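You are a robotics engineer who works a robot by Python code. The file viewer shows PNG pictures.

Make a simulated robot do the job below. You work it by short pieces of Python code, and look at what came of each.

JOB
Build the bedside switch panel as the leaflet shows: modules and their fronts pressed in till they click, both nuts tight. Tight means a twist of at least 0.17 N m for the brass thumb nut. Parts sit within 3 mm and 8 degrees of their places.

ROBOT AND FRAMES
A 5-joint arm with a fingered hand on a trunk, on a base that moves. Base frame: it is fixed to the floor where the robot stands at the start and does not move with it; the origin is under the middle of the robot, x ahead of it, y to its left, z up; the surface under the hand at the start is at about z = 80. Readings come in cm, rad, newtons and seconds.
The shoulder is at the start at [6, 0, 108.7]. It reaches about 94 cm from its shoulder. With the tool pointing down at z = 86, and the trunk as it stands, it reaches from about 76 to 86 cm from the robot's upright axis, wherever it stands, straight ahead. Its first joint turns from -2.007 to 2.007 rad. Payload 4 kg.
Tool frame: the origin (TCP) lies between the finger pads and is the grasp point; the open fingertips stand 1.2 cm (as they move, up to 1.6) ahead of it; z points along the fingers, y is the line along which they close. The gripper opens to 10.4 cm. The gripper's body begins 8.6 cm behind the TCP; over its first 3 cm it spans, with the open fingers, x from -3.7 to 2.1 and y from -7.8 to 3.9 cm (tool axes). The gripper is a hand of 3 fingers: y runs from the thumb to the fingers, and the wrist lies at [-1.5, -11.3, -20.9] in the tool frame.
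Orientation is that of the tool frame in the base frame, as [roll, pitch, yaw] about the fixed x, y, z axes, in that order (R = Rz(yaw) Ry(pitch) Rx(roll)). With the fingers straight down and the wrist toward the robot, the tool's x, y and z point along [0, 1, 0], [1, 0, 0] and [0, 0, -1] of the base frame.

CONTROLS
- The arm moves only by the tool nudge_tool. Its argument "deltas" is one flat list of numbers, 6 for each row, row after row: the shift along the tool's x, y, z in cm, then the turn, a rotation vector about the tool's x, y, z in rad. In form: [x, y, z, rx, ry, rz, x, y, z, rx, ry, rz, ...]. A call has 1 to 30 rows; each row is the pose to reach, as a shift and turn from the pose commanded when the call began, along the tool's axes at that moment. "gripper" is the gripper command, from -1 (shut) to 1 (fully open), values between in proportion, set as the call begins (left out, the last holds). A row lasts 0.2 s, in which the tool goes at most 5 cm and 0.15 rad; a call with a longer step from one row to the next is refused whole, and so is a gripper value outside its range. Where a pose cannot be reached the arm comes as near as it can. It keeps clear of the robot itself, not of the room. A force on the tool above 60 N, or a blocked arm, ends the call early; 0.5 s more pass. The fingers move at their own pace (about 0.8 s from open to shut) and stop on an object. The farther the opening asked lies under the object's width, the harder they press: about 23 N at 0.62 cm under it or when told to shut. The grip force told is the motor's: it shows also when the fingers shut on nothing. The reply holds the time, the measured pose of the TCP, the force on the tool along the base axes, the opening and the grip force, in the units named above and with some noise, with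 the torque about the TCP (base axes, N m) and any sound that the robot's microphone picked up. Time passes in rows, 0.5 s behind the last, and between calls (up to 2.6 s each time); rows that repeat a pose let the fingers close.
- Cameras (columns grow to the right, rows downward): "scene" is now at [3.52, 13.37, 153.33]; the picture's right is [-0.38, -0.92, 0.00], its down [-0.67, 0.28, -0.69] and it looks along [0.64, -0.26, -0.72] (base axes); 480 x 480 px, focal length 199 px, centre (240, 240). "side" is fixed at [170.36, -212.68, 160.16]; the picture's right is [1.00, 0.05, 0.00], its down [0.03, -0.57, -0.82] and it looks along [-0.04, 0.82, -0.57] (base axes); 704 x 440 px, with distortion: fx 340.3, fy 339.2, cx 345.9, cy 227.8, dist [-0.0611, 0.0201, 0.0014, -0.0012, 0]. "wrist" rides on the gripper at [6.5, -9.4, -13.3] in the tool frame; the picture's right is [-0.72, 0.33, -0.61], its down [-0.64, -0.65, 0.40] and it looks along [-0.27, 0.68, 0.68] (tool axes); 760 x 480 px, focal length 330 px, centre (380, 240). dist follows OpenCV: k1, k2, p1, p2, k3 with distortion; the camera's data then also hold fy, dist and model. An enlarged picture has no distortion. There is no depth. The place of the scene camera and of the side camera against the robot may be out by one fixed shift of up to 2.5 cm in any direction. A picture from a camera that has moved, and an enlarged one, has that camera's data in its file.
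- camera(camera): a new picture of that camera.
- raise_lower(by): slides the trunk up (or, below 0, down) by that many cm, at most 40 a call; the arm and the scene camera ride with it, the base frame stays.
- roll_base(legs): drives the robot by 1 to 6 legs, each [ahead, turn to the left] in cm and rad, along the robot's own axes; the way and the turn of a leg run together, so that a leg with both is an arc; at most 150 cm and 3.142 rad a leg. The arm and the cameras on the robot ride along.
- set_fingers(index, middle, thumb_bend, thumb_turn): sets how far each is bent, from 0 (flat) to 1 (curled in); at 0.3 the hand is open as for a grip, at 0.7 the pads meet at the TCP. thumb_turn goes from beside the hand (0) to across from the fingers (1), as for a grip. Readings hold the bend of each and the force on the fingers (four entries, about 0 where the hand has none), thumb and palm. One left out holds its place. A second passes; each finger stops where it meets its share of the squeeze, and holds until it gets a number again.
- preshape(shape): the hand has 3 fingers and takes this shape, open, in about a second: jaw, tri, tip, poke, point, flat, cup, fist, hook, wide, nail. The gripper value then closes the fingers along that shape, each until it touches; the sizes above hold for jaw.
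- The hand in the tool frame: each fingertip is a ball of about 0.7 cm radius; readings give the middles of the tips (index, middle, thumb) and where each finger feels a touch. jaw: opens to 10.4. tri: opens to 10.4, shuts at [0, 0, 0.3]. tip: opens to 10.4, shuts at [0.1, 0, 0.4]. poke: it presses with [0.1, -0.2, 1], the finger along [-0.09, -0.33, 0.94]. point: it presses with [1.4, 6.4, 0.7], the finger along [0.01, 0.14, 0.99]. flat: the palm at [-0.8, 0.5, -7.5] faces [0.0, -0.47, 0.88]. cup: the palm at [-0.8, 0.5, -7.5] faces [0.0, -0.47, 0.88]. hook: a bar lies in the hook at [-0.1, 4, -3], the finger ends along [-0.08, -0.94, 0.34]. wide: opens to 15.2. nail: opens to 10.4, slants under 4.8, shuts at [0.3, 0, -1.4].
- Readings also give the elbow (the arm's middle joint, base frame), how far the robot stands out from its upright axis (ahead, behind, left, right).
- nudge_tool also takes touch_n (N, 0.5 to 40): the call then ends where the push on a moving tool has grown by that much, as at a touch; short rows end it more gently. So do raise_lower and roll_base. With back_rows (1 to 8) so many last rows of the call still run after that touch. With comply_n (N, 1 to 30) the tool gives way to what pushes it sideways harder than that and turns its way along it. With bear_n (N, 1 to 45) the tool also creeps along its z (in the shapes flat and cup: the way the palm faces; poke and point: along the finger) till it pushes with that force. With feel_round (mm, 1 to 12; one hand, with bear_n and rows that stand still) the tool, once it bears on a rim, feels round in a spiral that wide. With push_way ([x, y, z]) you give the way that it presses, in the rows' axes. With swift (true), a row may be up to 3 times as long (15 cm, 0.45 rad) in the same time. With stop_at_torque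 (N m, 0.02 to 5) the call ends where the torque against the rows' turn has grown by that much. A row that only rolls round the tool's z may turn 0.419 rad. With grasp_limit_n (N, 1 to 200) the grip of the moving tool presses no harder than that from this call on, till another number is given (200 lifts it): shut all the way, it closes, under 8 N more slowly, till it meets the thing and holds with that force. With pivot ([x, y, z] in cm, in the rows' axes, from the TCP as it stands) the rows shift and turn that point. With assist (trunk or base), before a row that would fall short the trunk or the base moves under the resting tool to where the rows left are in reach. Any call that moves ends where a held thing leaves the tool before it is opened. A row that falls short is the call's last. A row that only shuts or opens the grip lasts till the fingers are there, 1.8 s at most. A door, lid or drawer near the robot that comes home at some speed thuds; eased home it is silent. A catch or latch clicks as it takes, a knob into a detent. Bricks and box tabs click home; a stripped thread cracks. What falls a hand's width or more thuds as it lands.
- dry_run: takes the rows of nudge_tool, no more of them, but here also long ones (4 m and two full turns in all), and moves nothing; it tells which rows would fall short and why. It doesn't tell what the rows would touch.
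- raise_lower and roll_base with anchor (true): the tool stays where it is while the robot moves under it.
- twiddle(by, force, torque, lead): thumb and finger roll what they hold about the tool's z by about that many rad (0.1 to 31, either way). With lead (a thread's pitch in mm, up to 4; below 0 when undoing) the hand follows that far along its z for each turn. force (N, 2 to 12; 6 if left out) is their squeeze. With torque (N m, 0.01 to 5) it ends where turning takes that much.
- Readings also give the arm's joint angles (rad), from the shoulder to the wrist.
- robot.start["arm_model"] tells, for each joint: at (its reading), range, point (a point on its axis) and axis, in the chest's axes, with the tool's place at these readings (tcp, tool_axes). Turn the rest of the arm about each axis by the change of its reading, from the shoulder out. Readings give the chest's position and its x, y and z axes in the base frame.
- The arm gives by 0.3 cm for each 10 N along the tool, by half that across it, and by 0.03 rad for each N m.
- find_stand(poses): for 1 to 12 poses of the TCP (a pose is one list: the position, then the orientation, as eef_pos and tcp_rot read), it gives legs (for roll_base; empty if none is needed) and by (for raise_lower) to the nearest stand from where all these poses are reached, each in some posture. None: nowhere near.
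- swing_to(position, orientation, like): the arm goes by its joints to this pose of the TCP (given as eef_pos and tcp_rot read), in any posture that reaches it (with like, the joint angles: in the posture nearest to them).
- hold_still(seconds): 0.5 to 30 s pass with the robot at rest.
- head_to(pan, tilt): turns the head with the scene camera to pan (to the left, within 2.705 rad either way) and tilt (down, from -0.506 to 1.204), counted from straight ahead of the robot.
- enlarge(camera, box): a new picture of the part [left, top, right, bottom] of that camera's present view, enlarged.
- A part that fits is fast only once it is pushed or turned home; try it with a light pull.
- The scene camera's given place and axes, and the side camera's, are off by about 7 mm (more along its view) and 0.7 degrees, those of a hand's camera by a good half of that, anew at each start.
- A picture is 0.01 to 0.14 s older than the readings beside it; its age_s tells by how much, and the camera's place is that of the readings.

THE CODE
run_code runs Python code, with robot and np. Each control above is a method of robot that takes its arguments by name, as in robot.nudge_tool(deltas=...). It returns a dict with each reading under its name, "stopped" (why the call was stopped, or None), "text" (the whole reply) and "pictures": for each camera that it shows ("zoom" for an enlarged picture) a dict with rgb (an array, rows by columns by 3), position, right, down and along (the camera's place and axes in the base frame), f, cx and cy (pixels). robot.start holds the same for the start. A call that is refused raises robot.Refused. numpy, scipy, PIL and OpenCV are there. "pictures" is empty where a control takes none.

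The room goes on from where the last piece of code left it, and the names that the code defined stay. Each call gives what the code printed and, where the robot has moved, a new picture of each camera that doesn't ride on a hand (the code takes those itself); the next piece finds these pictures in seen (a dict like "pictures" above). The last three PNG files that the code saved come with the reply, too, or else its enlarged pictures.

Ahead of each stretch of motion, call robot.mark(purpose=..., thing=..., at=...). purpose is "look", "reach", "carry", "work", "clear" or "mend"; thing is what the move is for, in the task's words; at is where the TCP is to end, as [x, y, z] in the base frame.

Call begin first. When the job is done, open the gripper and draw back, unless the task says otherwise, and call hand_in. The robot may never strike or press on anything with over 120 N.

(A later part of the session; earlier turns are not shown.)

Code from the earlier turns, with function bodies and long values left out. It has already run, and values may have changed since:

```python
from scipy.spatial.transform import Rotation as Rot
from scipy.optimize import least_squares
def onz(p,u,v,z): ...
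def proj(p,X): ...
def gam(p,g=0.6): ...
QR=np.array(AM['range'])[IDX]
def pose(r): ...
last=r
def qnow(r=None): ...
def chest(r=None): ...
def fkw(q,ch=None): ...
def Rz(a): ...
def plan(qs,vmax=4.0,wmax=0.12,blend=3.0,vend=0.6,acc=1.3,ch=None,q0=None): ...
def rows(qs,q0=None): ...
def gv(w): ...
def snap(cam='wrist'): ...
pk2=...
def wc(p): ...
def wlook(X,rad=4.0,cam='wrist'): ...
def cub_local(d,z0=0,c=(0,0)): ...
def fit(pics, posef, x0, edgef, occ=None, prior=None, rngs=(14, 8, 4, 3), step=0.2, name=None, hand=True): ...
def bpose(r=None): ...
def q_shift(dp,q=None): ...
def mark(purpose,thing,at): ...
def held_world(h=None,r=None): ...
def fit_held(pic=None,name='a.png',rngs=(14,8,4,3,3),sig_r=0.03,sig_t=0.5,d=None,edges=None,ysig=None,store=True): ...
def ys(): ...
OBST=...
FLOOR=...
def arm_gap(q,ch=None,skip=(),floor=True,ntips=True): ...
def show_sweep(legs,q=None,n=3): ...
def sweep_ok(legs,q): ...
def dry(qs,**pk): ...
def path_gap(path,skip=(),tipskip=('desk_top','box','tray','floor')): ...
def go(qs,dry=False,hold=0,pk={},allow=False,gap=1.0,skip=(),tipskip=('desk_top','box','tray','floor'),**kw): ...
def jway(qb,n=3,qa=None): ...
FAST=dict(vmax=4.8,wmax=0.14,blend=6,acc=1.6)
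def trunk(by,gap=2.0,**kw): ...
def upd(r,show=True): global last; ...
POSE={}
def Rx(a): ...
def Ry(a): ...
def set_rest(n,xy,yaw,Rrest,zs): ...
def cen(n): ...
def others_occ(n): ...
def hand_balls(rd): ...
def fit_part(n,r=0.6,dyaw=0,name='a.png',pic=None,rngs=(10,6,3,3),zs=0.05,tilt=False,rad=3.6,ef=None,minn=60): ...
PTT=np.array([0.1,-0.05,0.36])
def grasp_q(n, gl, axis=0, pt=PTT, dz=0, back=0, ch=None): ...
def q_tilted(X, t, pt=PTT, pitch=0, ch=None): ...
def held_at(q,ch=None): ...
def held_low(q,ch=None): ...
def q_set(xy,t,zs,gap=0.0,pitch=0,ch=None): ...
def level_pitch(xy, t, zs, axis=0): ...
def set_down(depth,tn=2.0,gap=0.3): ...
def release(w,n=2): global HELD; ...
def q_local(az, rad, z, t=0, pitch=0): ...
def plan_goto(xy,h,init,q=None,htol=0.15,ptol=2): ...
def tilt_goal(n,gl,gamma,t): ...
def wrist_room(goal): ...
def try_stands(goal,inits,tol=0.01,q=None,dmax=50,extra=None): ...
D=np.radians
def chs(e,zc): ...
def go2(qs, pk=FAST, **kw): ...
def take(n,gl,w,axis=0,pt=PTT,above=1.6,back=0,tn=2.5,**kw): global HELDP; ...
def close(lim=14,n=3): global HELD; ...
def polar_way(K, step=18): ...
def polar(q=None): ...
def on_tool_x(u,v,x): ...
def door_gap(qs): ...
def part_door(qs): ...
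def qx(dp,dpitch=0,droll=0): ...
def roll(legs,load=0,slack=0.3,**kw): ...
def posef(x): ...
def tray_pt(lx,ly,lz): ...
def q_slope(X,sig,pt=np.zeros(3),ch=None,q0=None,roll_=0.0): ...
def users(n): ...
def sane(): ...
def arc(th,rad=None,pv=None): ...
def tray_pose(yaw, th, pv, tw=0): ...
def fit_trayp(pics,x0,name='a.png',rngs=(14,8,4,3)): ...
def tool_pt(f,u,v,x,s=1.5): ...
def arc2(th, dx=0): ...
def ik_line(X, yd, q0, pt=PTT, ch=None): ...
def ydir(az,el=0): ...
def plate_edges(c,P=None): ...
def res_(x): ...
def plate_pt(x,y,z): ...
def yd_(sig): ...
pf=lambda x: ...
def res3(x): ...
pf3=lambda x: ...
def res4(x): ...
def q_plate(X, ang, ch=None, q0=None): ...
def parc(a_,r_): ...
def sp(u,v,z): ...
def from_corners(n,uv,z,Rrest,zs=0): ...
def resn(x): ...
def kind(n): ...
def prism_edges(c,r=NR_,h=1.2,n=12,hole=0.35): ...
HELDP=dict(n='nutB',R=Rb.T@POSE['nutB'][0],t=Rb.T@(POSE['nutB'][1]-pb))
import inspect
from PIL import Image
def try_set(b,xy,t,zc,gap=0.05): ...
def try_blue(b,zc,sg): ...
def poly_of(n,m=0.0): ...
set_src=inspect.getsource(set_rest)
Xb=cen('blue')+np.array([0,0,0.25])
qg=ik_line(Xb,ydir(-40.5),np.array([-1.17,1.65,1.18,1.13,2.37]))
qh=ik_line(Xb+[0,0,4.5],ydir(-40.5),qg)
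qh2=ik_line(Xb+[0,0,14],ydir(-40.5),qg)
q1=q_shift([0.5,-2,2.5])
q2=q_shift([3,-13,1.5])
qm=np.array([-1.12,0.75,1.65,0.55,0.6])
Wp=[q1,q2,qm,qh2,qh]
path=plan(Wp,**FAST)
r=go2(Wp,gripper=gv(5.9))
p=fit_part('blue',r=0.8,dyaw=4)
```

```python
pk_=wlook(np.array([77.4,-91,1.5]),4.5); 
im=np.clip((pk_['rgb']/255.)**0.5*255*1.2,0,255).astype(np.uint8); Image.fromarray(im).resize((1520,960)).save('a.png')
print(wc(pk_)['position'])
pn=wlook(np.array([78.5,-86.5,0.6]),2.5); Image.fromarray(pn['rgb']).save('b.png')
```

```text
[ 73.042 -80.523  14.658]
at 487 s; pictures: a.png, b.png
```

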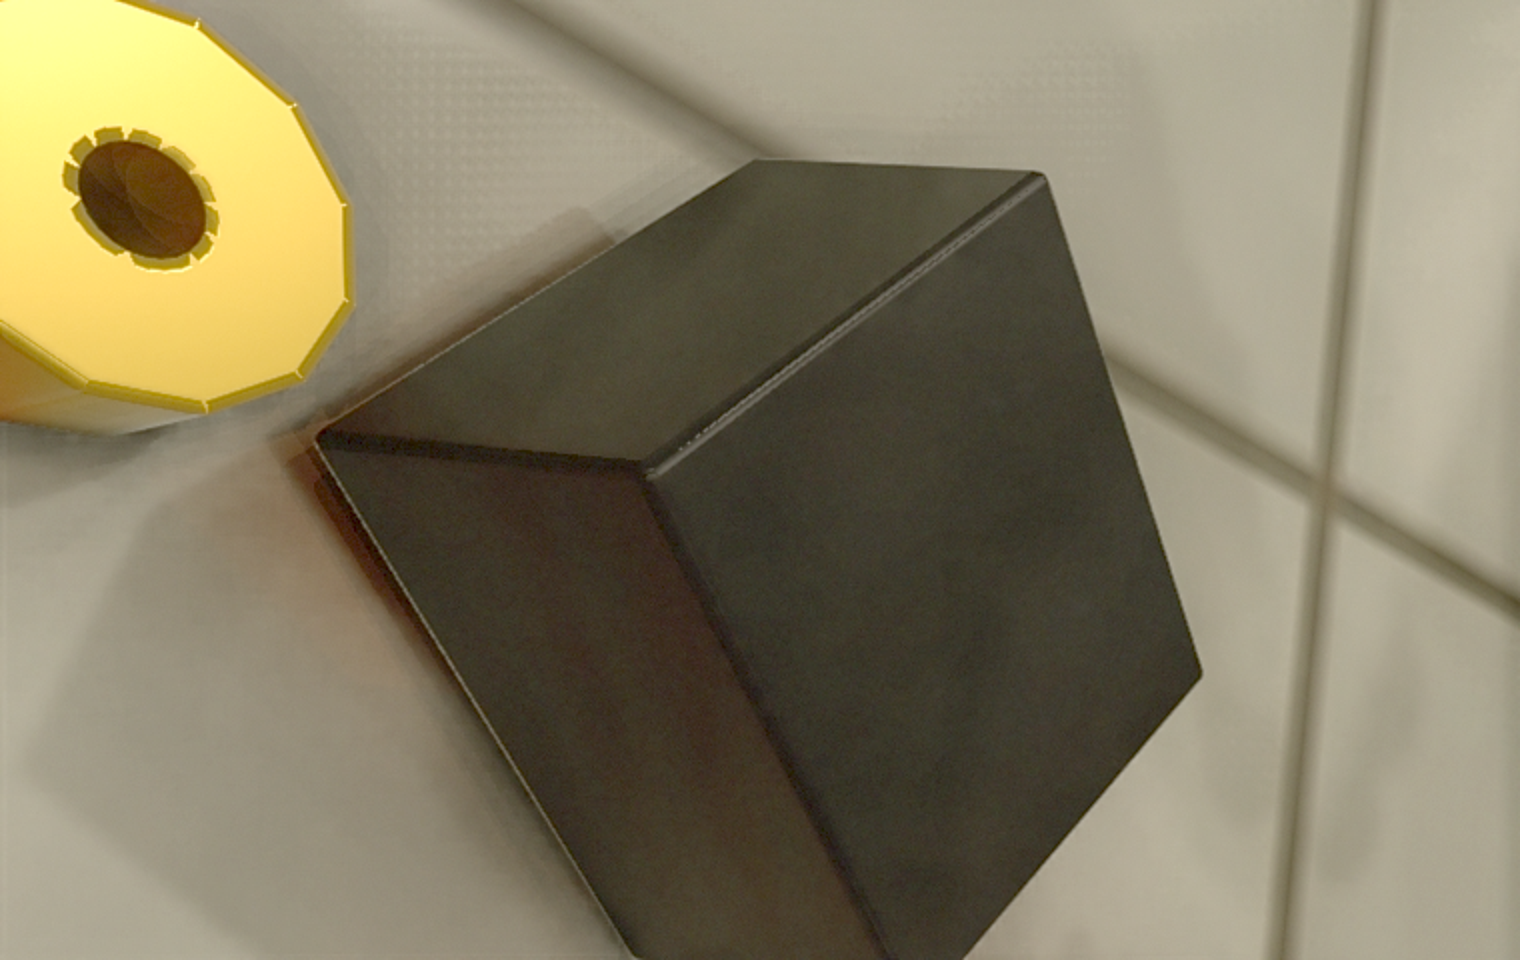

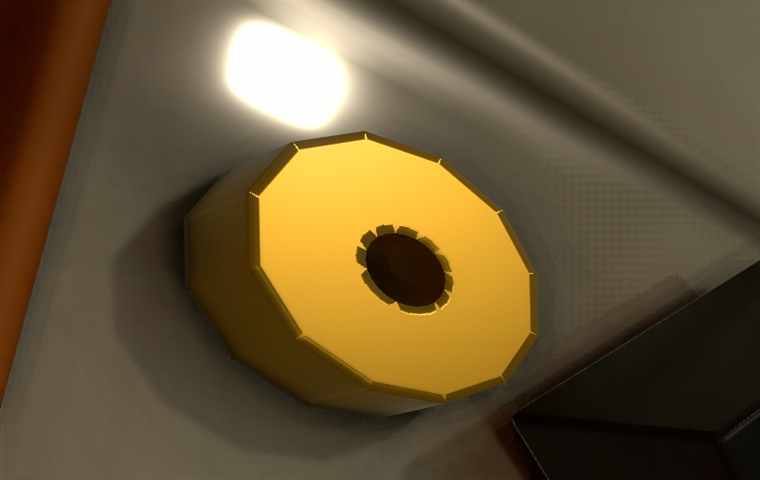

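```python
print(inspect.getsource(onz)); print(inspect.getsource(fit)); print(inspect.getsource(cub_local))
cn=wc(pn); print('nutA',onz(cn,(400,266),1.2))
pk2=wlook(np.array([77.2,-91.6,1.5]),5.8); pk2['rgb']=np.clip((pk2['rgb']/255.)**0.6*255*1.1,0,255).astype(np.uint8); Image.fromarray(pk2['rgb']).resize((1520,960)).save('a.png')
```

```text
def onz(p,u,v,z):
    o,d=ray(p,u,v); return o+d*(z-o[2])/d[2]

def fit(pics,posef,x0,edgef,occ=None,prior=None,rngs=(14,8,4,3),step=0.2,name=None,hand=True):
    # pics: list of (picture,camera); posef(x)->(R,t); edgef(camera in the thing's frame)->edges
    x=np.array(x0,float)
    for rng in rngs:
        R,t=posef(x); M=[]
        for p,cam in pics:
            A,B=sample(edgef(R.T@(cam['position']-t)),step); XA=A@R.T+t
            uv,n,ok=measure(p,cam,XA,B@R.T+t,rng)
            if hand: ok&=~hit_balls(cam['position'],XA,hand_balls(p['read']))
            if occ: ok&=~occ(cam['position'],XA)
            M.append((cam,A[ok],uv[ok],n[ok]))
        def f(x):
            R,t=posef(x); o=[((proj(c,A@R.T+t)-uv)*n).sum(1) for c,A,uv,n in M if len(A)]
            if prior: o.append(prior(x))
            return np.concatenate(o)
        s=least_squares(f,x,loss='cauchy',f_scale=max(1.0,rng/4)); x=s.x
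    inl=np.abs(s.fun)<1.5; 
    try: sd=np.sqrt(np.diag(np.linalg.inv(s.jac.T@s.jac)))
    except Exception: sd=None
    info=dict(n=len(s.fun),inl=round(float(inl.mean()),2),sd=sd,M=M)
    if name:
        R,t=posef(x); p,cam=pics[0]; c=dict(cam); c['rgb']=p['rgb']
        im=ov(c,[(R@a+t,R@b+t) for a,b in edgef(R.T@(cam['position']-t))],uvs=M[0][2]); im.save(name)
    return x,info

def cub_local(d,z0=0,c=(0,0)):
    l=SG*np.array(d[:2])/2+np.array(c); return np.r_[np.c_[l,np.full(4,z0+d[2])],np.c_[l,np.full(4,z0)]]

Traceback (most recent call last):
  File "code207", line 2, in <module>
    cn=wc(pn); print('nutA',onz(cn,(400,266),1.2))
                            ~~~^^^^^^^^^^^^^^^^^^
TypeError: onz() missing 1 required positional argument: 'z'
at 487 s; pictures: none, as the robot has not moved
```

```python
print('nutA',onz(cn,404,268,1.2))
pk2=wlook(np.array([77.2,-91.6,1.5]),5.8); pk2['rgb']=np.clip((pk2['rgb']/255.)**0.6*255*1.1,0,255).astype(np.uint8); Image.fromarray(pk2['rgb']).resize((1520,960)).save('a.png')
```

```text
nutA [ 78.348 -86.273   1.2  ]
at 487 s; pictures: a.png
```

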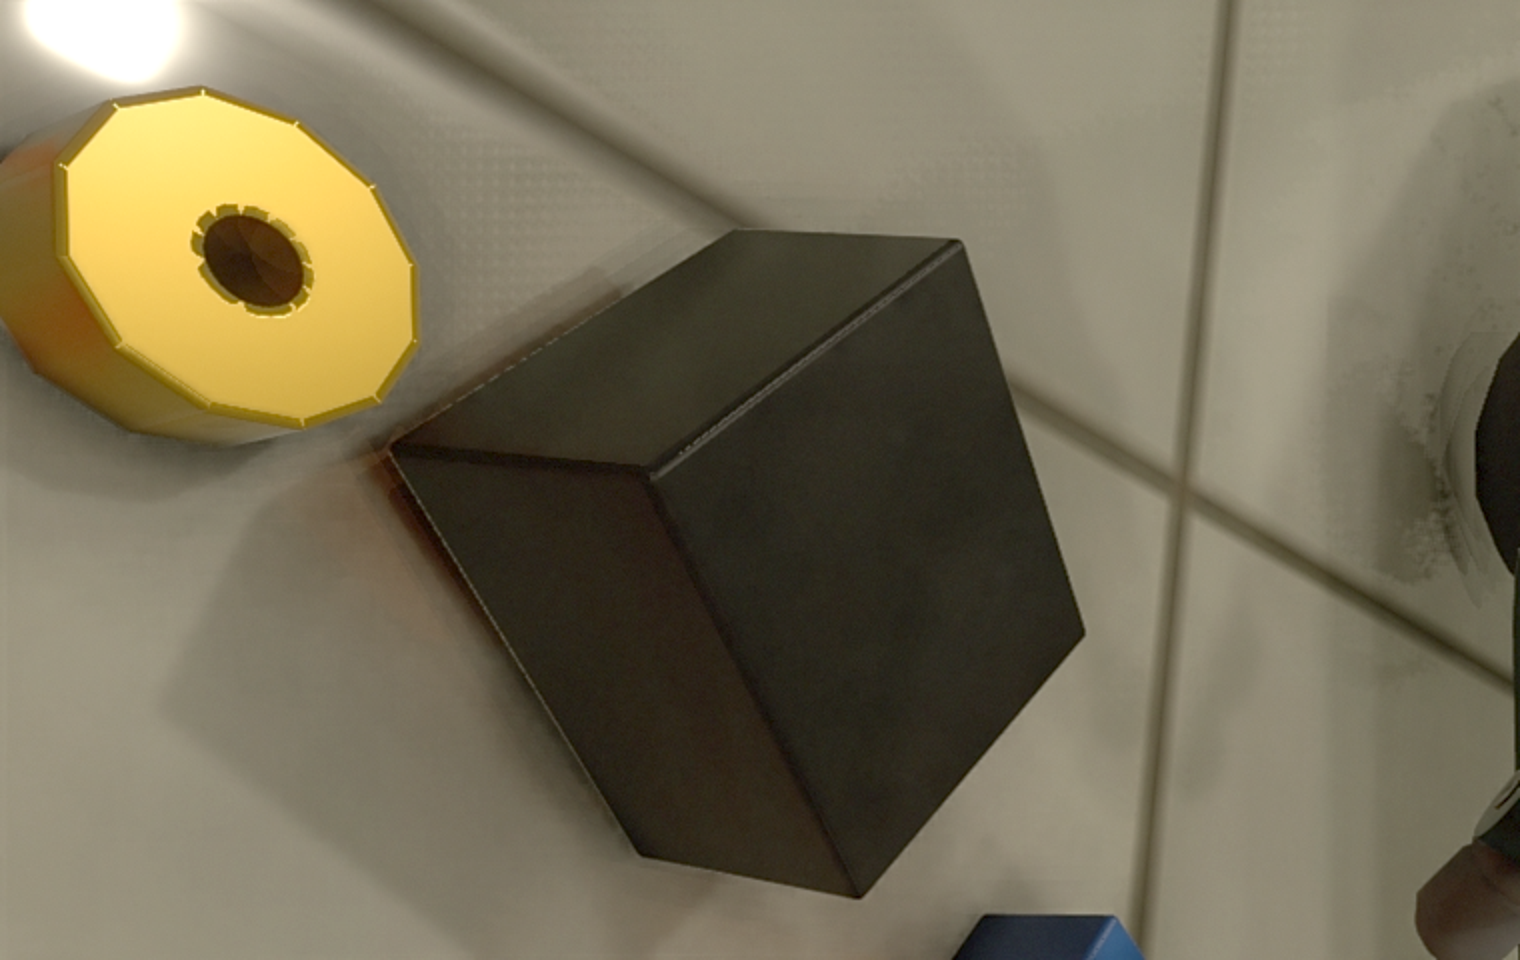

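```python
c2=wc(pk2); UV=np.array([(650,472),(961,239),(1087,634),(860,900),(387,447),(735,228),(640,856)])/2.
for nm,(a,b) in dict(AB_is_x=(4.48,4.68),AB_is_y=(4.68,4.48)).items():
    L=np.array([(0,0,0),(a,0,0),(a,b,0),(0,b,0),(0,0,2.8),(a,0,2.8),(0,b,2.8)])
    R0=np.c_[ydir(-30),ydir(-120),[0,0,-1]]
    def f(x): return (proj(c2,L@(Rot.from_rotvec(x[3:]).as_matrix()@R0).T+x[:3])-UV).ravel()
    s=least_squares(f,[76.5,-88,3,0,0,0]); R=Rot.from_rotvec(s.x[3:]).as_matrix()@R0
    print(nm,'rms %.2f'%np.sqrt((s.fun**2).mean()),(L@R.T+s.x[:3]).round(2).tolist(),'AB az %.1f'%np.degrees(np.arctan2(R[1,0],R[0,0])),R[:,2])
    if nm=='AB_is_x': B1=(R,s.x[:3]+R@[a/2,b/2,0])
    else: B2=(R@Rz(np.pi/2),s.x[:3]+R@[a/2,b/2,0])
```

```text
AB_is_x rms 0.71 [[76.99, -88.04, 3.61], [80.39, -90.96, 3.58], [77.41, -94.42, 2.56], [74.01, -91.5, 2.59], [77.38, -87.56, 0.88], [80.78, -90.48, 0.85], [74.4, -91.02, -0.15]] AB az -40.7 [ 0.138  0.17  -0.976]
AB_is_y rms 3.34 [[76.98, -87.99, 3.71], [80.48, -91.09, 3.52], [77.55, -94.35, 2.63], [74.04, -91.25, 2.82], [77.27, -87.5, 0.97], [80.77, -90.6, 0.78], [74.33, -90.76, 0.08]] AB az -41.5 [ 0.103  0.175 -0.979]
at 487 s; pictures: none, as the robot has not moved
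```

```python
POSE['black']=B1; print(np.linalg.det(B1[0]), cen('black'))
OBST['black']=([(77.0,-87.6),(80.8,-90.5),(77.4,-94.5),(74.0,-91.4)],0,3.3)
def take_line(n,X,yd,w,above=1.6,tn=2.5,pt=PTT,q0=None,**kw):
    global HELDP
    q0=qnow() if q0 is None else q0
    qb=ik_line(X,yd,q0,pt); qa=ik_line(X+[0,0,above],yd,qb,pt); p,R=fkw(qb); print('t %.1f'%np.degrees(np.arctan2(R[2,0],-R[2,2])),arm_gap(qb,ntips=False))
    r=go([qa,qb],gripper=gv(w),pk=dict(vmax=1.0,vend=0.12,acc=0.25,blend=1.0),touch_n=tn,**kw); print('   tips',r['fingertips'],'miss',(pose(r)[0]-p).round(2))
    pz=p+[0,0,max(0,pose(r)[0][2]-p[2]) if r['stopped'] or r.get('touch') else 0]; HELDP=dict(n=n,R=R.T@POSE[n][0],t=R.T@(POSE[n][1]-pz))
    return r
Xb=cen('blue')+[0,0,0.2]
r=take_line('blue',Xb,-POSE['blue'][0][:,0],5.9,gap=0.8)
r=close(14)
```

```text
1.0000000000000002 [ 77.396 -90.991   1.718]
t -34.8 (0.2, 'black', 'knI')
Traceback (most recent call last):
  File "code210", line 11, in <module>
    r=take_line('blue',Xb,-POSE['blue'][0][:,0],5.9,gap=0.8)
  File "code210", line 7, in take_line
    r=go([qa,qb],gripper=gv(w),pk=dict(vmax=1.0,vend=0.12,acc=0.25,blend=1.0),touch_n=tn,**kw); print('   tips',r['fingertips'],'miss',(pose(r)[0]-p).round(2))
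  File "code75", line 8, in go
    assert g[0]>gap,('path too close',g); path+=[path[-1]]*hold; assert len(path)<=30,len(path)
           ^^^^^^^^
AssertionError: ('path too close', (0.2, 'black', 'knI'))
at 487 s; pictures: none, as the robot has not moved
```

```python
r=take_line('blue',Xb+[0,0,0.1],-POSE['blue'][0][:,0],5.9,gap=0.0)
r=close(14)
```

```text
t -34.8 (0.3, 'black', 'knI')
t489 p[71.91, -95.61, 1.68] F[0.2, 0.4, -0.1] w5.59 g0
   tips [[-0.05, 3.62, 0.38], [-0.9, -0.4, -4.68], [0.03, -3.71, 0.29]] miss [0.18 0.07 0.11]
t490 p[71.91, -95.61, 1.65] F[-0.03, -0.09, 0.16] w4.05 g14 touch: [[-0.02, 2.31, 0.47], None, [-0.02, -2.24, 0.33]]
   forces [12.4, 0.0, 0.0, 0.0, 12.4, 0.0] [[-0.01, 2.68, 0.38], [-0.95, -0.31, -5.34], [0.01, -2.8, 0.33]]
at 491 s; pictures: scene, side
```

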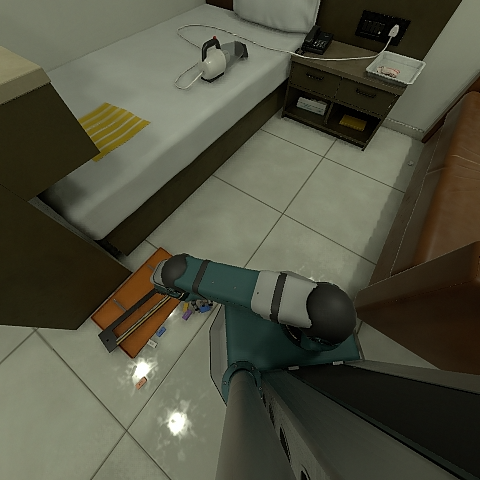

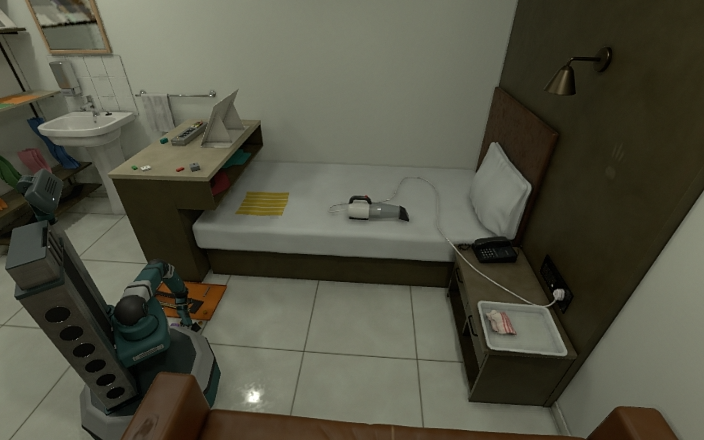

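```python
r=go([q_shift([-0.3,0.3,2]),q_shift([-0.5,3,9])],pk=dict(vmax=2.5,vend=1.5,acc=0.6),gap=0.1)
POSE.pop('blue',None); FLOOR.pop('blue',None)
pic,Rh,th=fit_held(ysig=ys(),sig_r=0.15); print(Rh)
tu=np.degrees(np.arctan2(-Rh[0,2],-Rh[2,2])); print('upright at t',tu)
for zc_ in (59.2,66,75):
  for xy in [(64,-46),(57,-46),(64,-39),(57,-40)]:
    for t in (55,70):
        o=try_set(bpose(),xy,t,zc_); print(zc_,xy,t,None if o is None else (o[0].round(2),o[1],round(o[2]),round(o[3])))
qk=ik_line(cen('black')+[0.9,1.0,0.9],POSE['black'][0][:,0],qnow()); R=fkw(qk)[1]; print(qk,np.degrees(np.arctan2(R[2,0],-R[2,2])),arm_gap(qk,skip=('black',),ntips=False))
```

```text
t492 p[71.21, -92.71, 10.55] F[-0.5, -0.8, -0.5] w4.04 g14 touch: [[-0.04, 2.28, 0.37], None, [-0.04, -2.24, 0.29]]
held: grip pt [0.871 0.038 0.122] change [-0.139  0.088  0.03 ] [ 1.037 -0.602 -0.049] 98 0.99
[[-0.001 -0.563  0.827]
 [-1.     0.015  0.01 ]
 [-0.018 -0.827 -0.562]]
upright at t -55.77138875226419
59.2 (64, -46) 55 None
59.2 (64, -46) 70 (array([-1.07,  0.73,  0.79,  0.33,  1.36]), (-0.6, 'redF', 'knM'), 141, 14)
59.2 (57, -46) 55 None
59.2 (57, -46) 70 (array([-1.15,  0.84,  0.59,  0.41,  1.36]), (0.5, 'desk_top', 'knM'), 145, 14)
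59.2 (64, -39) 55 None
59.2 (64, -39) 70 None
59.2 (57, -40) 55 None
59.2 (57, -40) 70 None
66 (64, -46) 55 (array([-1.07,  0.83,  0.68,  0.55,  1.17]), (0.6, 'redF', 'knM'), -73, 1)
66 (64, -46) 70 (array([-1.07,  0.71,  1.01,  0.12,  1.36]), (-0.6, 'redF', 'knM'), 141, 14)
66 (57, -46) 55 None
66 (57, -46) 70 (array([-1.15,  0.79,  0.87,  0.18,  1.36]), (0.5, 'desk_top', 'knM'), 145, 14)
66 (64, -39) 55 None
66 (64, -39) 70 None
66 (57, -40) 55 None
66 (57, -40) 70 None
75 (64, -46) 55 (array([-1.07,  0.81,  0.96,  0.28,  1.17]), (0.6, 'redF', 'knM'), -73, 1)
75 (64, -46) 70 (array([-1.07,  0.77,  1.17, -0.09,  1.36]), (-0.6, 'redF', 'knM'), 141, 14)
75 (57, -46) 55 (array([-1.15,  0.89,  0.81,  0.34,  1.17]), (1.7, 'desk_top', 'knM'), -68, 1)
75 (57, -46) 70 (array([-1.15,  0.83,  1.06, -0.04,  1.36]), (0.5, 'desk_top', 'knM'), 145, 14)
75 (64, -39) 55 None
75 (64, -39) 70 (array([-1.06,  1.09,  0.58,  0.18,  1.36]), (0.2, 'redF', 'palmR'), 140, 14)
75 (57, -40) 55 None
75 (57, -40) 70 (array([-1.13,  1.16,  0.45,  0.24,  1.36]), (0.5, 'desk_top', 'knM'), 144, 14)
Traceback (most recent call last):
  File "code212", line 9, in <module>
    qk=ik_line(cen('black')+[0.9,1.0,0.9],POSE['black'][0][:,0],qnow()); R=fkw(qk)[1]; print(qk,np.degrees(np.arctan2(R[2,0],-R[2,2])),arm_gap(qk,skip=('black',),ntips=False))
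  File "code161", line 7, in ik_line
    s=least_squares(f,q0); assert np.linalg.norm(s.fun)<0.02 and inlim(s.x),(s.fun.round(2),s.x.round(2)); return s.x
                                  ^^^^^^^^^^^^^^^^^^^^^^^^^^^^^^^^^^^^^^^^^
AssertionError: (array([-0.42, -0.27,  0.19, -0.38, -0.42, -0.36]), array([-0.94,  2.09,  0.21,  1.85,  2.03]))
at 492 s; pictures: scene, side, a.png
```

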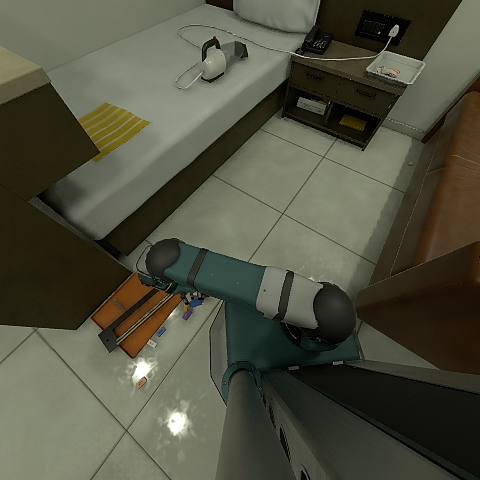

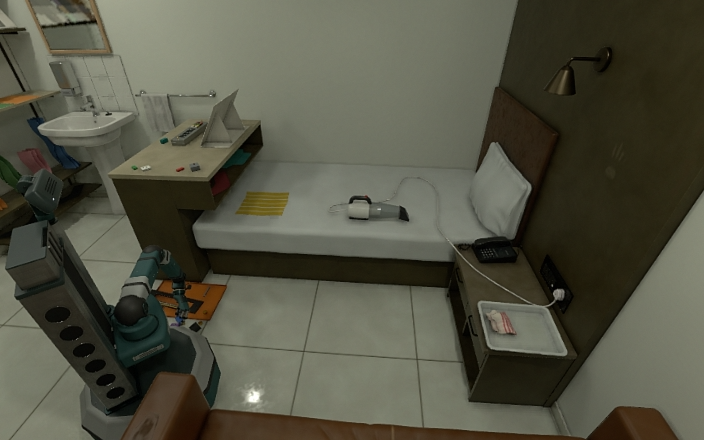

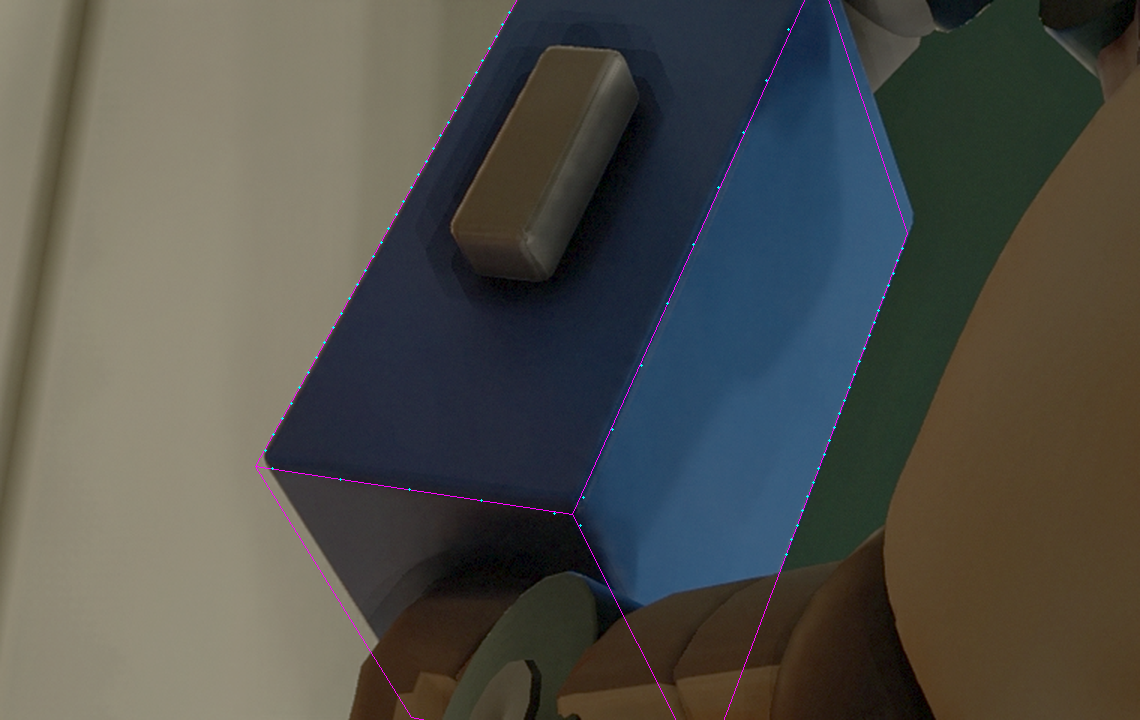

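```python
print(QR)
mark('mend','blue module',[56.8,-46,81.6])
r=trunk(16)
qs=q_set(np.array([56.8,-46.2]),D(55.8),80,gap=0.25); qa=q_shift([0,-0.6,3.0],qs); qb=q_shift([3,-13,4.5],qs)
q0=qnow(); qm=np.array([-1.17,0.55,1.7,0.5,1.6])
Wp=[qm,qb,qa,qs]; path=plan(Wp,**dict(FAST,vend=0.25)); print(len(path),path_gap(path), held_low(qs), fkw(qs)[0])
for q in path[::3]: print(q.round(2),fkw(q)[0].round(1),arm_gap(q),round(held_low(q),1))
```

```text
[[-1.955  1.955]
 [-0.314  2.705]
 [ 0.035  2.566]
 [-2.007  2.007]
 [-3.002  3.002]]
t495 p[71.2, -92.66, 26.43] F[-0.2, 0.4, -0.2] w4.04 g14 touch: [[-0.02, 2.27, 0.36], None, [-0.06, -2.21, 0.3]]
22 (1.8, 'desk_top', 'knM') 80.25000000000074 [ 57.124 -46.352  81.92 ]
[-1.16  1.4   1.3   1.25  2.27] [ 70.9 -91.9  27.6] (8.6, 'own base', 'knM') 25.7
[-1.16  1.07  1.55  1.01  2.09] [ 68.6 -86.   36.5] (14.0, 'own base', 'knM') 34.0
[-1.16  0.79  1.68  0.8   1.89] [ 66.1 -79.4  46.6] (14.0, 'desk_shelf', 'cam') 43.5
[-1.17  0.61  1.71  0.59  1.69] [ 63.5 -72.7  56.7] (13.2, 'desk_shelf', 'cam') 53.5
[-1.16  0.46  1.69  0.4   1.48] [ 61.7 -66.8  68.3] (9.5, 'desk_shelf', 'knI') 65.4
[-1.16  0.38  1.59  0.21  1.27] [ 60.6 -61.6  80.9] (5.1, 'desk_top', 'index') 78.8
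[-1.15  0.71  1.03  0.29  1.18] [ 57.8 -49.9  85.2] (4.2, 'desk_top', 'index') 83.5
[-1.15  0.88  0.83  0.33  1.18] [ 57.1 -46.4  81.9] (0.9, 'desk_top', 'index') 80.2
at 495 s; pictures: scene, side
```

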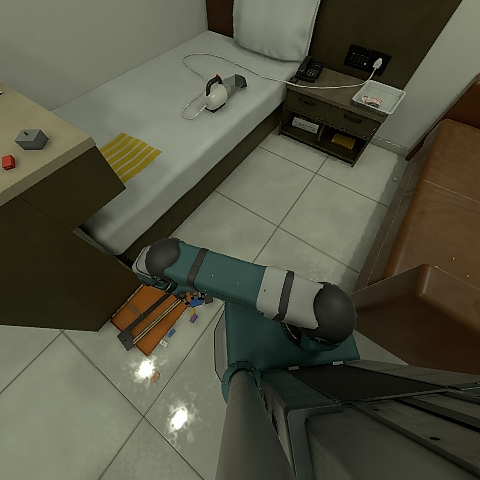

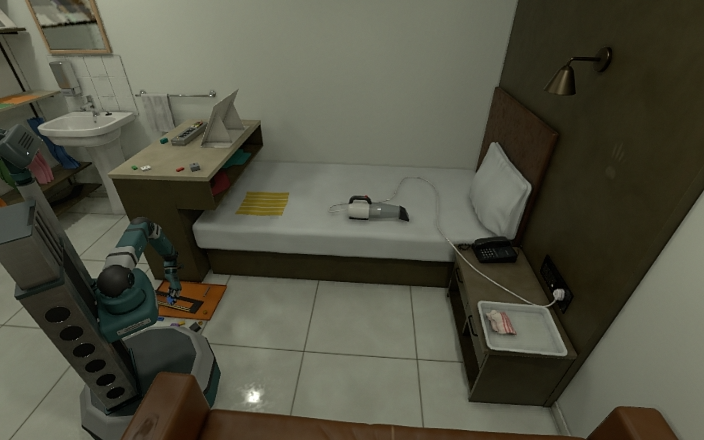

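```python
qb=q_shift([3.5,-15,6.5],qs); qa=q_shift([0,-0.6,3.5],qs); qs2=q_shift([0,0,0.35],qs)
r=go([qm,qb,qa,qs2],pk=dict(FAST,vend=0.3,blend=4))
print(held_low(qnow()))
r=set_down(0.75,tn=1.5,gap=0.3); print(held_low(qnow()))
p=wlook(held_world()[1]+[0,0,1.4],5); Image.fromarray(p['rgb']).save('a.png')
```

```text
t500 p[57.11, -46.33, 82.26] F[0.0, 0.1, 0.6] w4.07 g14 touch: [[0.04, 2.31, 0.4], None, [0.02, -2.21, 0.35]]
80.5940463247312
t501 p[57.03, -46.33, 81.62] F[-0.4, -0.2, -1.3] w4.07 g14 touch: [[-0.01, 2.22, 0.45], None, [-0.02, -2.21, 0.32]]
79.95411383936188
at 501 s; pictures: scene, side, a.png
```

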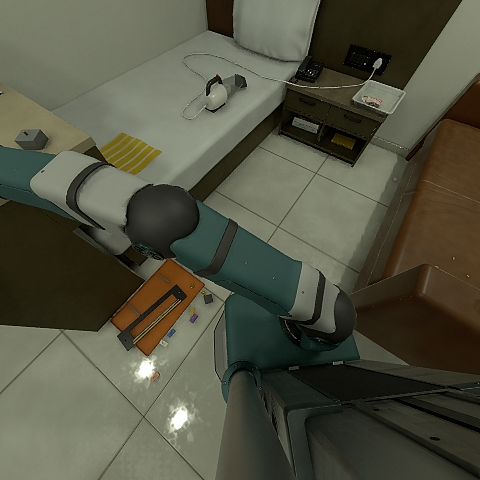

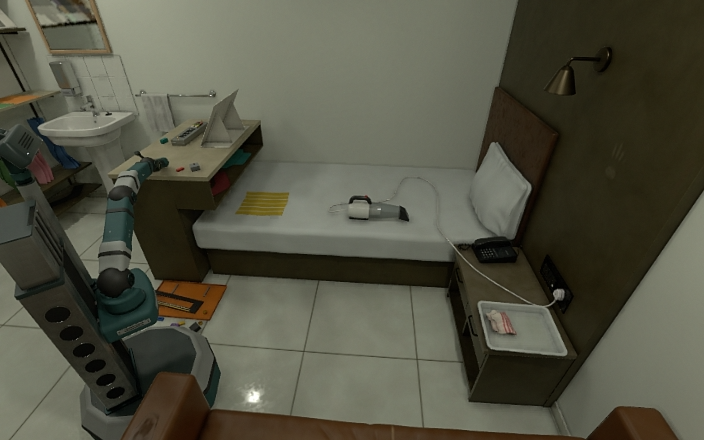

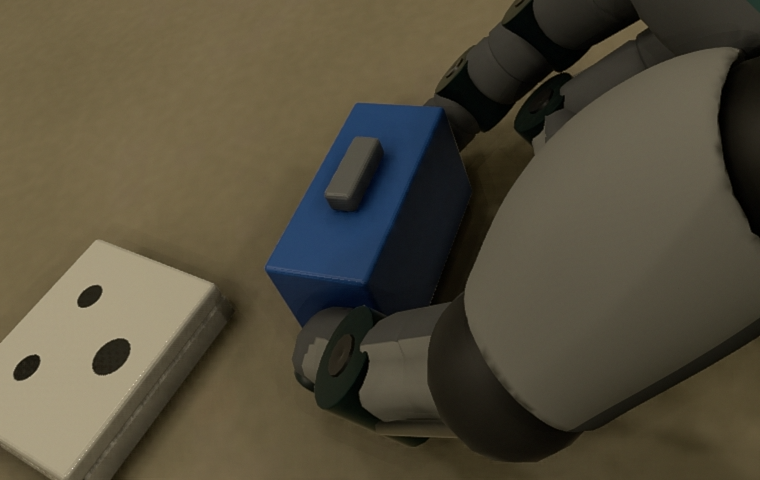

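```python
r=release(6.2)
p=fit_part('blue',r=0.5,dyaw=3,name='b.png') if 0 else None
Rb,tb=POSE['blue']; yaw=np.arctan2(Rb[1,0],Rb[0,0]); POSE['blue']=(Rz(yaw),np.r_[tb[:2],80.0]); print(np.degrees(yaw),tb)
OBST['blue']=(poly_of('blue'),80,83.3)
GLk=np.array([0,-1.0,1.35]); Xk=POSE['black'][0]@GLk+POSE['black'][1]; print(Xk)
pc,Rc=chest(); chl=(np.r_[pc[:2],51.0],Rc)
qg=ik_line(Xk,POSE['black'][0][:,0],np.array([-1.0,1.5,1.1,1.4,2.1]),ch=chl); R=fkw(qg,chl)[1]
print(qg.round(2),'t',np.degrees(np.arctan2(R[2,0],-R[2,2])),arm_gap(qg,chl,skip=('black',),ntips=False))
qh=ik_line(Xk+[0,0,5],POSE['black'][0][:,0],qg,ch=chl); print(qh.round(2),arm_gap(qh,chl),arm_gap(qh),fkw(qh)[0])
R=pose(last)[1]; q1=q_shift(-R[:,2]*3+[0,0,1.5]); q2=q_shift([5,-14,6]); qm=np.array([-1.08,0.6,1.65,0.55,1.55])
path=plan([q1,q2,qm,qh],**FAST); print(len(path),path_gap(path))
for q in path[::3]: print(q.round(2),fkw(q)[0].round(1),arm_gap(q))
```

```text
t502 p[57.03, -46.34, 81.66] F[0.04, 0.0, -0.14] w6.18 g0
-122.20932646407553 [ 56.544 -45.989  79.972]
[ 78.026 -90.26    1.985]
[-0.93  1.75  0.73  1.75  1.97] t -54.86967452800961 (0.4, 'tray', 'cam')
[-0.93  1.57  0.96  1.7   1.97] (3.2, 'black', 'index') (9.5, 'own base', 'index') [ 78.22  -90.114  31.116]
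23 (0.8, 'blue', 'index')
[-1.14  0.84  0.88  0.32  1.18] [ 57.8 -46.9  82.9] (0.8, 'blue', 'index')
[-1.13  0.41  1.47  0.17  1.19] [ 61.5 -57.9  86.5] (5.5, 'desk_top', 'index')
[-1.11  0.4   1.66  0.33  1.35] [ 64.6 -63.9  74.7] (6.3, 'desk_shelf', 'index')
[-1.08  0.56  1.66  0.53  1.52] [ 67.2 -67.8  61.7] (10.4, 'desk_shelf', 'knI')
[-1.05  0.73  1.59  0.83  1.65] [ 70.1 -73.4  52.8] (9.8, 'desk_shelf', 'cam')
[-1.02  0.95  1.46  1.12  1.76] [ 73.  -79.4  45. ] (10.3, 'desk_shelf', 'cam')
[-0.98  1.25  1.25  1.42  1.88] [ 75.9 -85.4  37.2] (11.9, 'desk_shelf', 'wrist')
[-0.93  1.55  0.98  1.69  1.96] [ 78.1 -89.9  31.4] (9.8, 'own base', 'index')
at 502 s; pictures: scene, side
```

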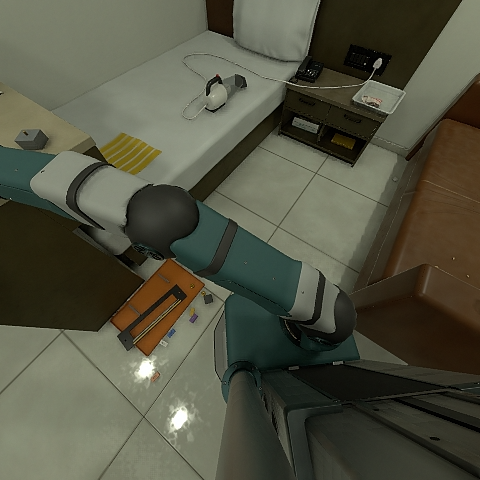

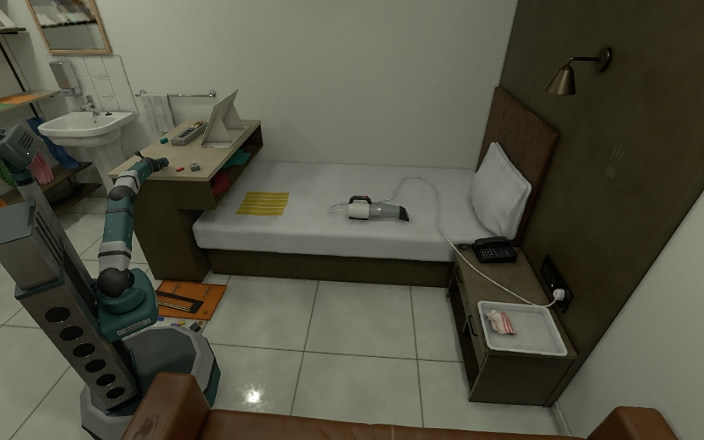

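```python
YDk=ydir(-43.2)
qg=ik_line(Xk,YDk,qg,ch=chl); R=fkw(qg,chl)[1]; print(qg.round(2),'t',np.degrees(np.arctan2(R[2,0],-R[2,2])),arm_gap(qg,chl,skip=('black',),ntips=False))
qh=ik_line(Xk+[0,0,5],YDk,qg,ch=chl); print(qh.round(2),arm_gap(qh,chl))
mark('mend','black module',Xk)
r=go([q1,q2,qm,qh],pk=FAST,gripper=gv(6.2))
r=trunk(51.0-chest()[0][2])
print(chest()[0], arm_gap(qnow()))
p=fit_part('black',r=0.5,dyaw=2,tilt=True,zs=0.1,rad=4.4)
Image.fromarray(gam(snap()['rgb']) if 0 else snap()['rgb']).save('b.png')
```

```text
[-0.94  1.63  0.94  1.58  2.07] t -47.62745508449445 (2.0, 'tray', 'thumbIP')
[-0.94  1.47  1.11  1.56  2.07] (3.2, 'black', 'index')
Traceback (most recent call last):
  File "code216", line 5, in <module>
    r=go([q1,q2,qm,qh],pk=FAST,gripper=gv(6.2))
  File "code75", line 8, in go
    assert g[0]>gap,('path too close',g); path+=[path[-1]]*hold; assert len(path)<=30,len(path)
           ^^^^^^^^
AssertionError: ('path too close', (0.7, 'blue', 'index'))
at 502 s; pictures: none, as the robot has not moved
```

```python
r=go([q1,q2,qm,qh],pk=FAST,gripper=gv(6.2),gap=0.5)
r=trunk(51.0-chest()[0][2])
print(chest()[0], arm_gap(qnow()))
p=fit_part('black',r=0.5,dyaw=2,tilt=True,zs=0.1,rad=4.4)
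Image.fromarray(snap()['rgb']).save('b.png')
```

```text
t508 p[78.37, -90.35, 31.27] F[-0.7, 1.3, -0.2] w6.19 g0
t511 p[78.4, -90.42, 7.51] F[-0.6, 0.0, 0.7] w6.19 g0
[  77.588 -131.644   51.632] (3.4, 'black', 'thumb')
black centre [ 77.343 -91.111   1.749] moved [-0.054 -0.12   0.031] turn [ 0.4  0.6 -0.1] x axis az -40.3 254 0.92
at 511 s; pictures: scene, side, a.png, b.png
```

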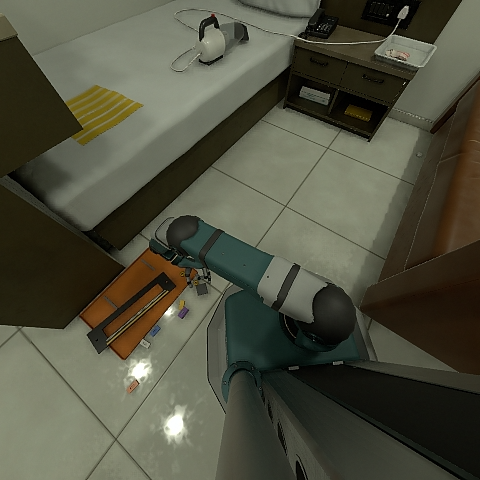

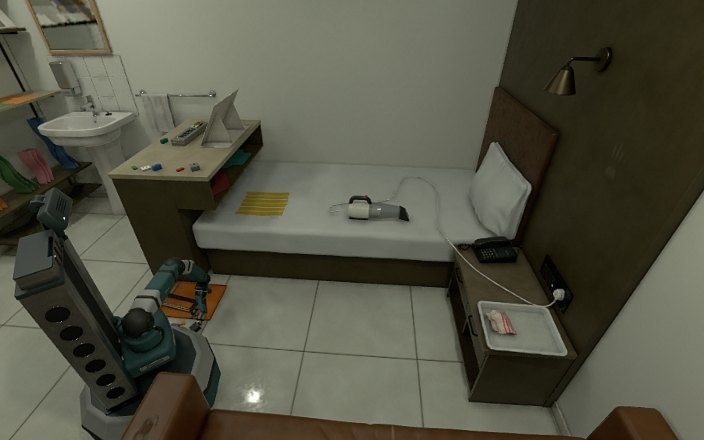

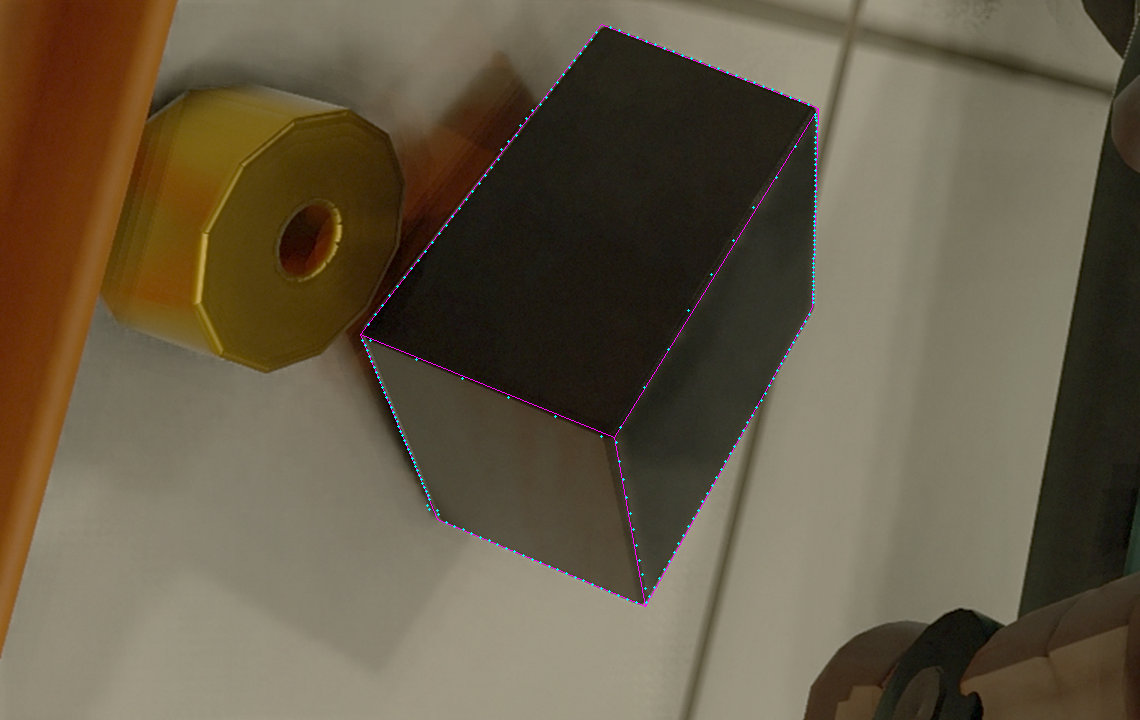

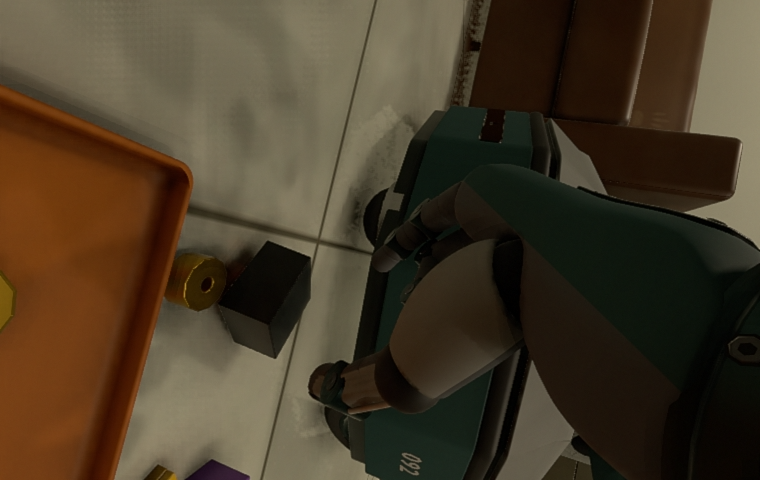

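```python
Xk=POSE['black'][0]@GLk+POSE['black'][1]
ob=OBST.pop('black')
r=take_line('black',Xk,ydir(-42.8),6.2,above=2.0)
r=close(16)
assert 3.8<r['width']<4.6
r=go([q_shift([0,0,2]),q_shift([0,2,9])],pk=dict(vmax=2.5,vend=1.5,acc=0.6))
POSE.pop('black',None); FLOOR.pop('black',None)
pic=wlook(held_world()[1]+held_world()[0][:,2]*1.4,5.0)
pic,Rh,th=fit_held(pic=pic,ysig=ys(),sig_r=0.15); print(Rh)
for zc_ in (51.6,60,66,72):
  for xy in [(64.3,-46)]:
    for t in (72,76):
        o=try_set(bpose(),xy,t,zc_); print(zc_,xy,t,None if o is None else (o[0].round(2),o[1],round(o[2]),round(o[3]),o[4].round(1)))
```

```text
t -47.8 (2.0, 'tray', 'thumbIP')
t514 p[78.21, -90.26, 2.18] F[0.3, -0.6, -0.1] w6.19 g0
   tips [[0.03, 3.82, 0.39], [-0.89, -0.4, -4.65], [-0.03, -3.92, 0.28]] miss [ 0.07  0.01 -0.16]
t516 p[78.21, -90.24, 2.2] F[-0.21, 0.2, 0.1] w3.85 g16 touch: [[0.02, 2.14, 0.42], None, [0.11, -2.42, 0.34]]
   forces [15.6, 0.0, 0.0, 0.0, 15.6, 0.0] [[0.0, 2.56, 0.44], [-0.91, -0.3, -5.66], [0.04, -2.92, 0.28]]
t518 p[78.13, -88.26, 11.38] F[0.0, -0.1, -0.1] w3.85 g16 touch: [[0.1, 2.1, 0.44], None, [0.04, -2.41, 0.32]]
held: grip pt [0.224 0.012 1.699] change [-0.221  0.041  0.003] [ 2.236 -0.418  0.936] 161 0.97
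[[ 0.021 -0.492  0.87 ]
 [ 1.    -0.002 -0.025]
 [ 0.014  0.871  0.492]]
51.6 (64.3, -46) 72 None
51.6 (64.3, -46) 76 None
60 (64.3, -46) 72 (array([-1.07,  0.72,  0.79,  0.31,  1.38]), (1.1, 'redF', 'knM'), -40, 47, array([ 64.6, -46.2,  83.7]))
60 (64.3, -46) 76 (array([-1.07,  0.7 ,  0.88,  0.19,  1.42]), (0.6, 'redF', 'knM'), -40, 43, array([ 64.6, -46.2,  83.6]))
66 (64.3, -46) 72 (array([-1.07,  0.7 ,  0.99,  0.12,  1.38]), (1.1, 'redF', 'knM'), -40, 47, array([ 64.6, -46.2,  83.7]))
66 (64.3, -46) 76 (array([-1.07,  0.7 ,  1.05,  0.02,  1.42]), (0.6, 'redF', 'knM'), -40, 43, array([ 64.6, -46.2,  83.6]))
72 (64.3, -46) 72 (array([-1.07,  0.73,  1.12, -0.03,  1.38]), (1.1, 'redF', 'knM'), -40, 47, array([ 64.6, -46.2,  83.7]))
72 (64.3, -46) 76 (array([-1.07,  0.73,  1.17, -0.13,  1.42]), (0.6, 'redF', 'knM'), -40, 43, array([ 64.6, -46.2,  83.6]))
at 518 s; pictures: scene, side, a.png
```

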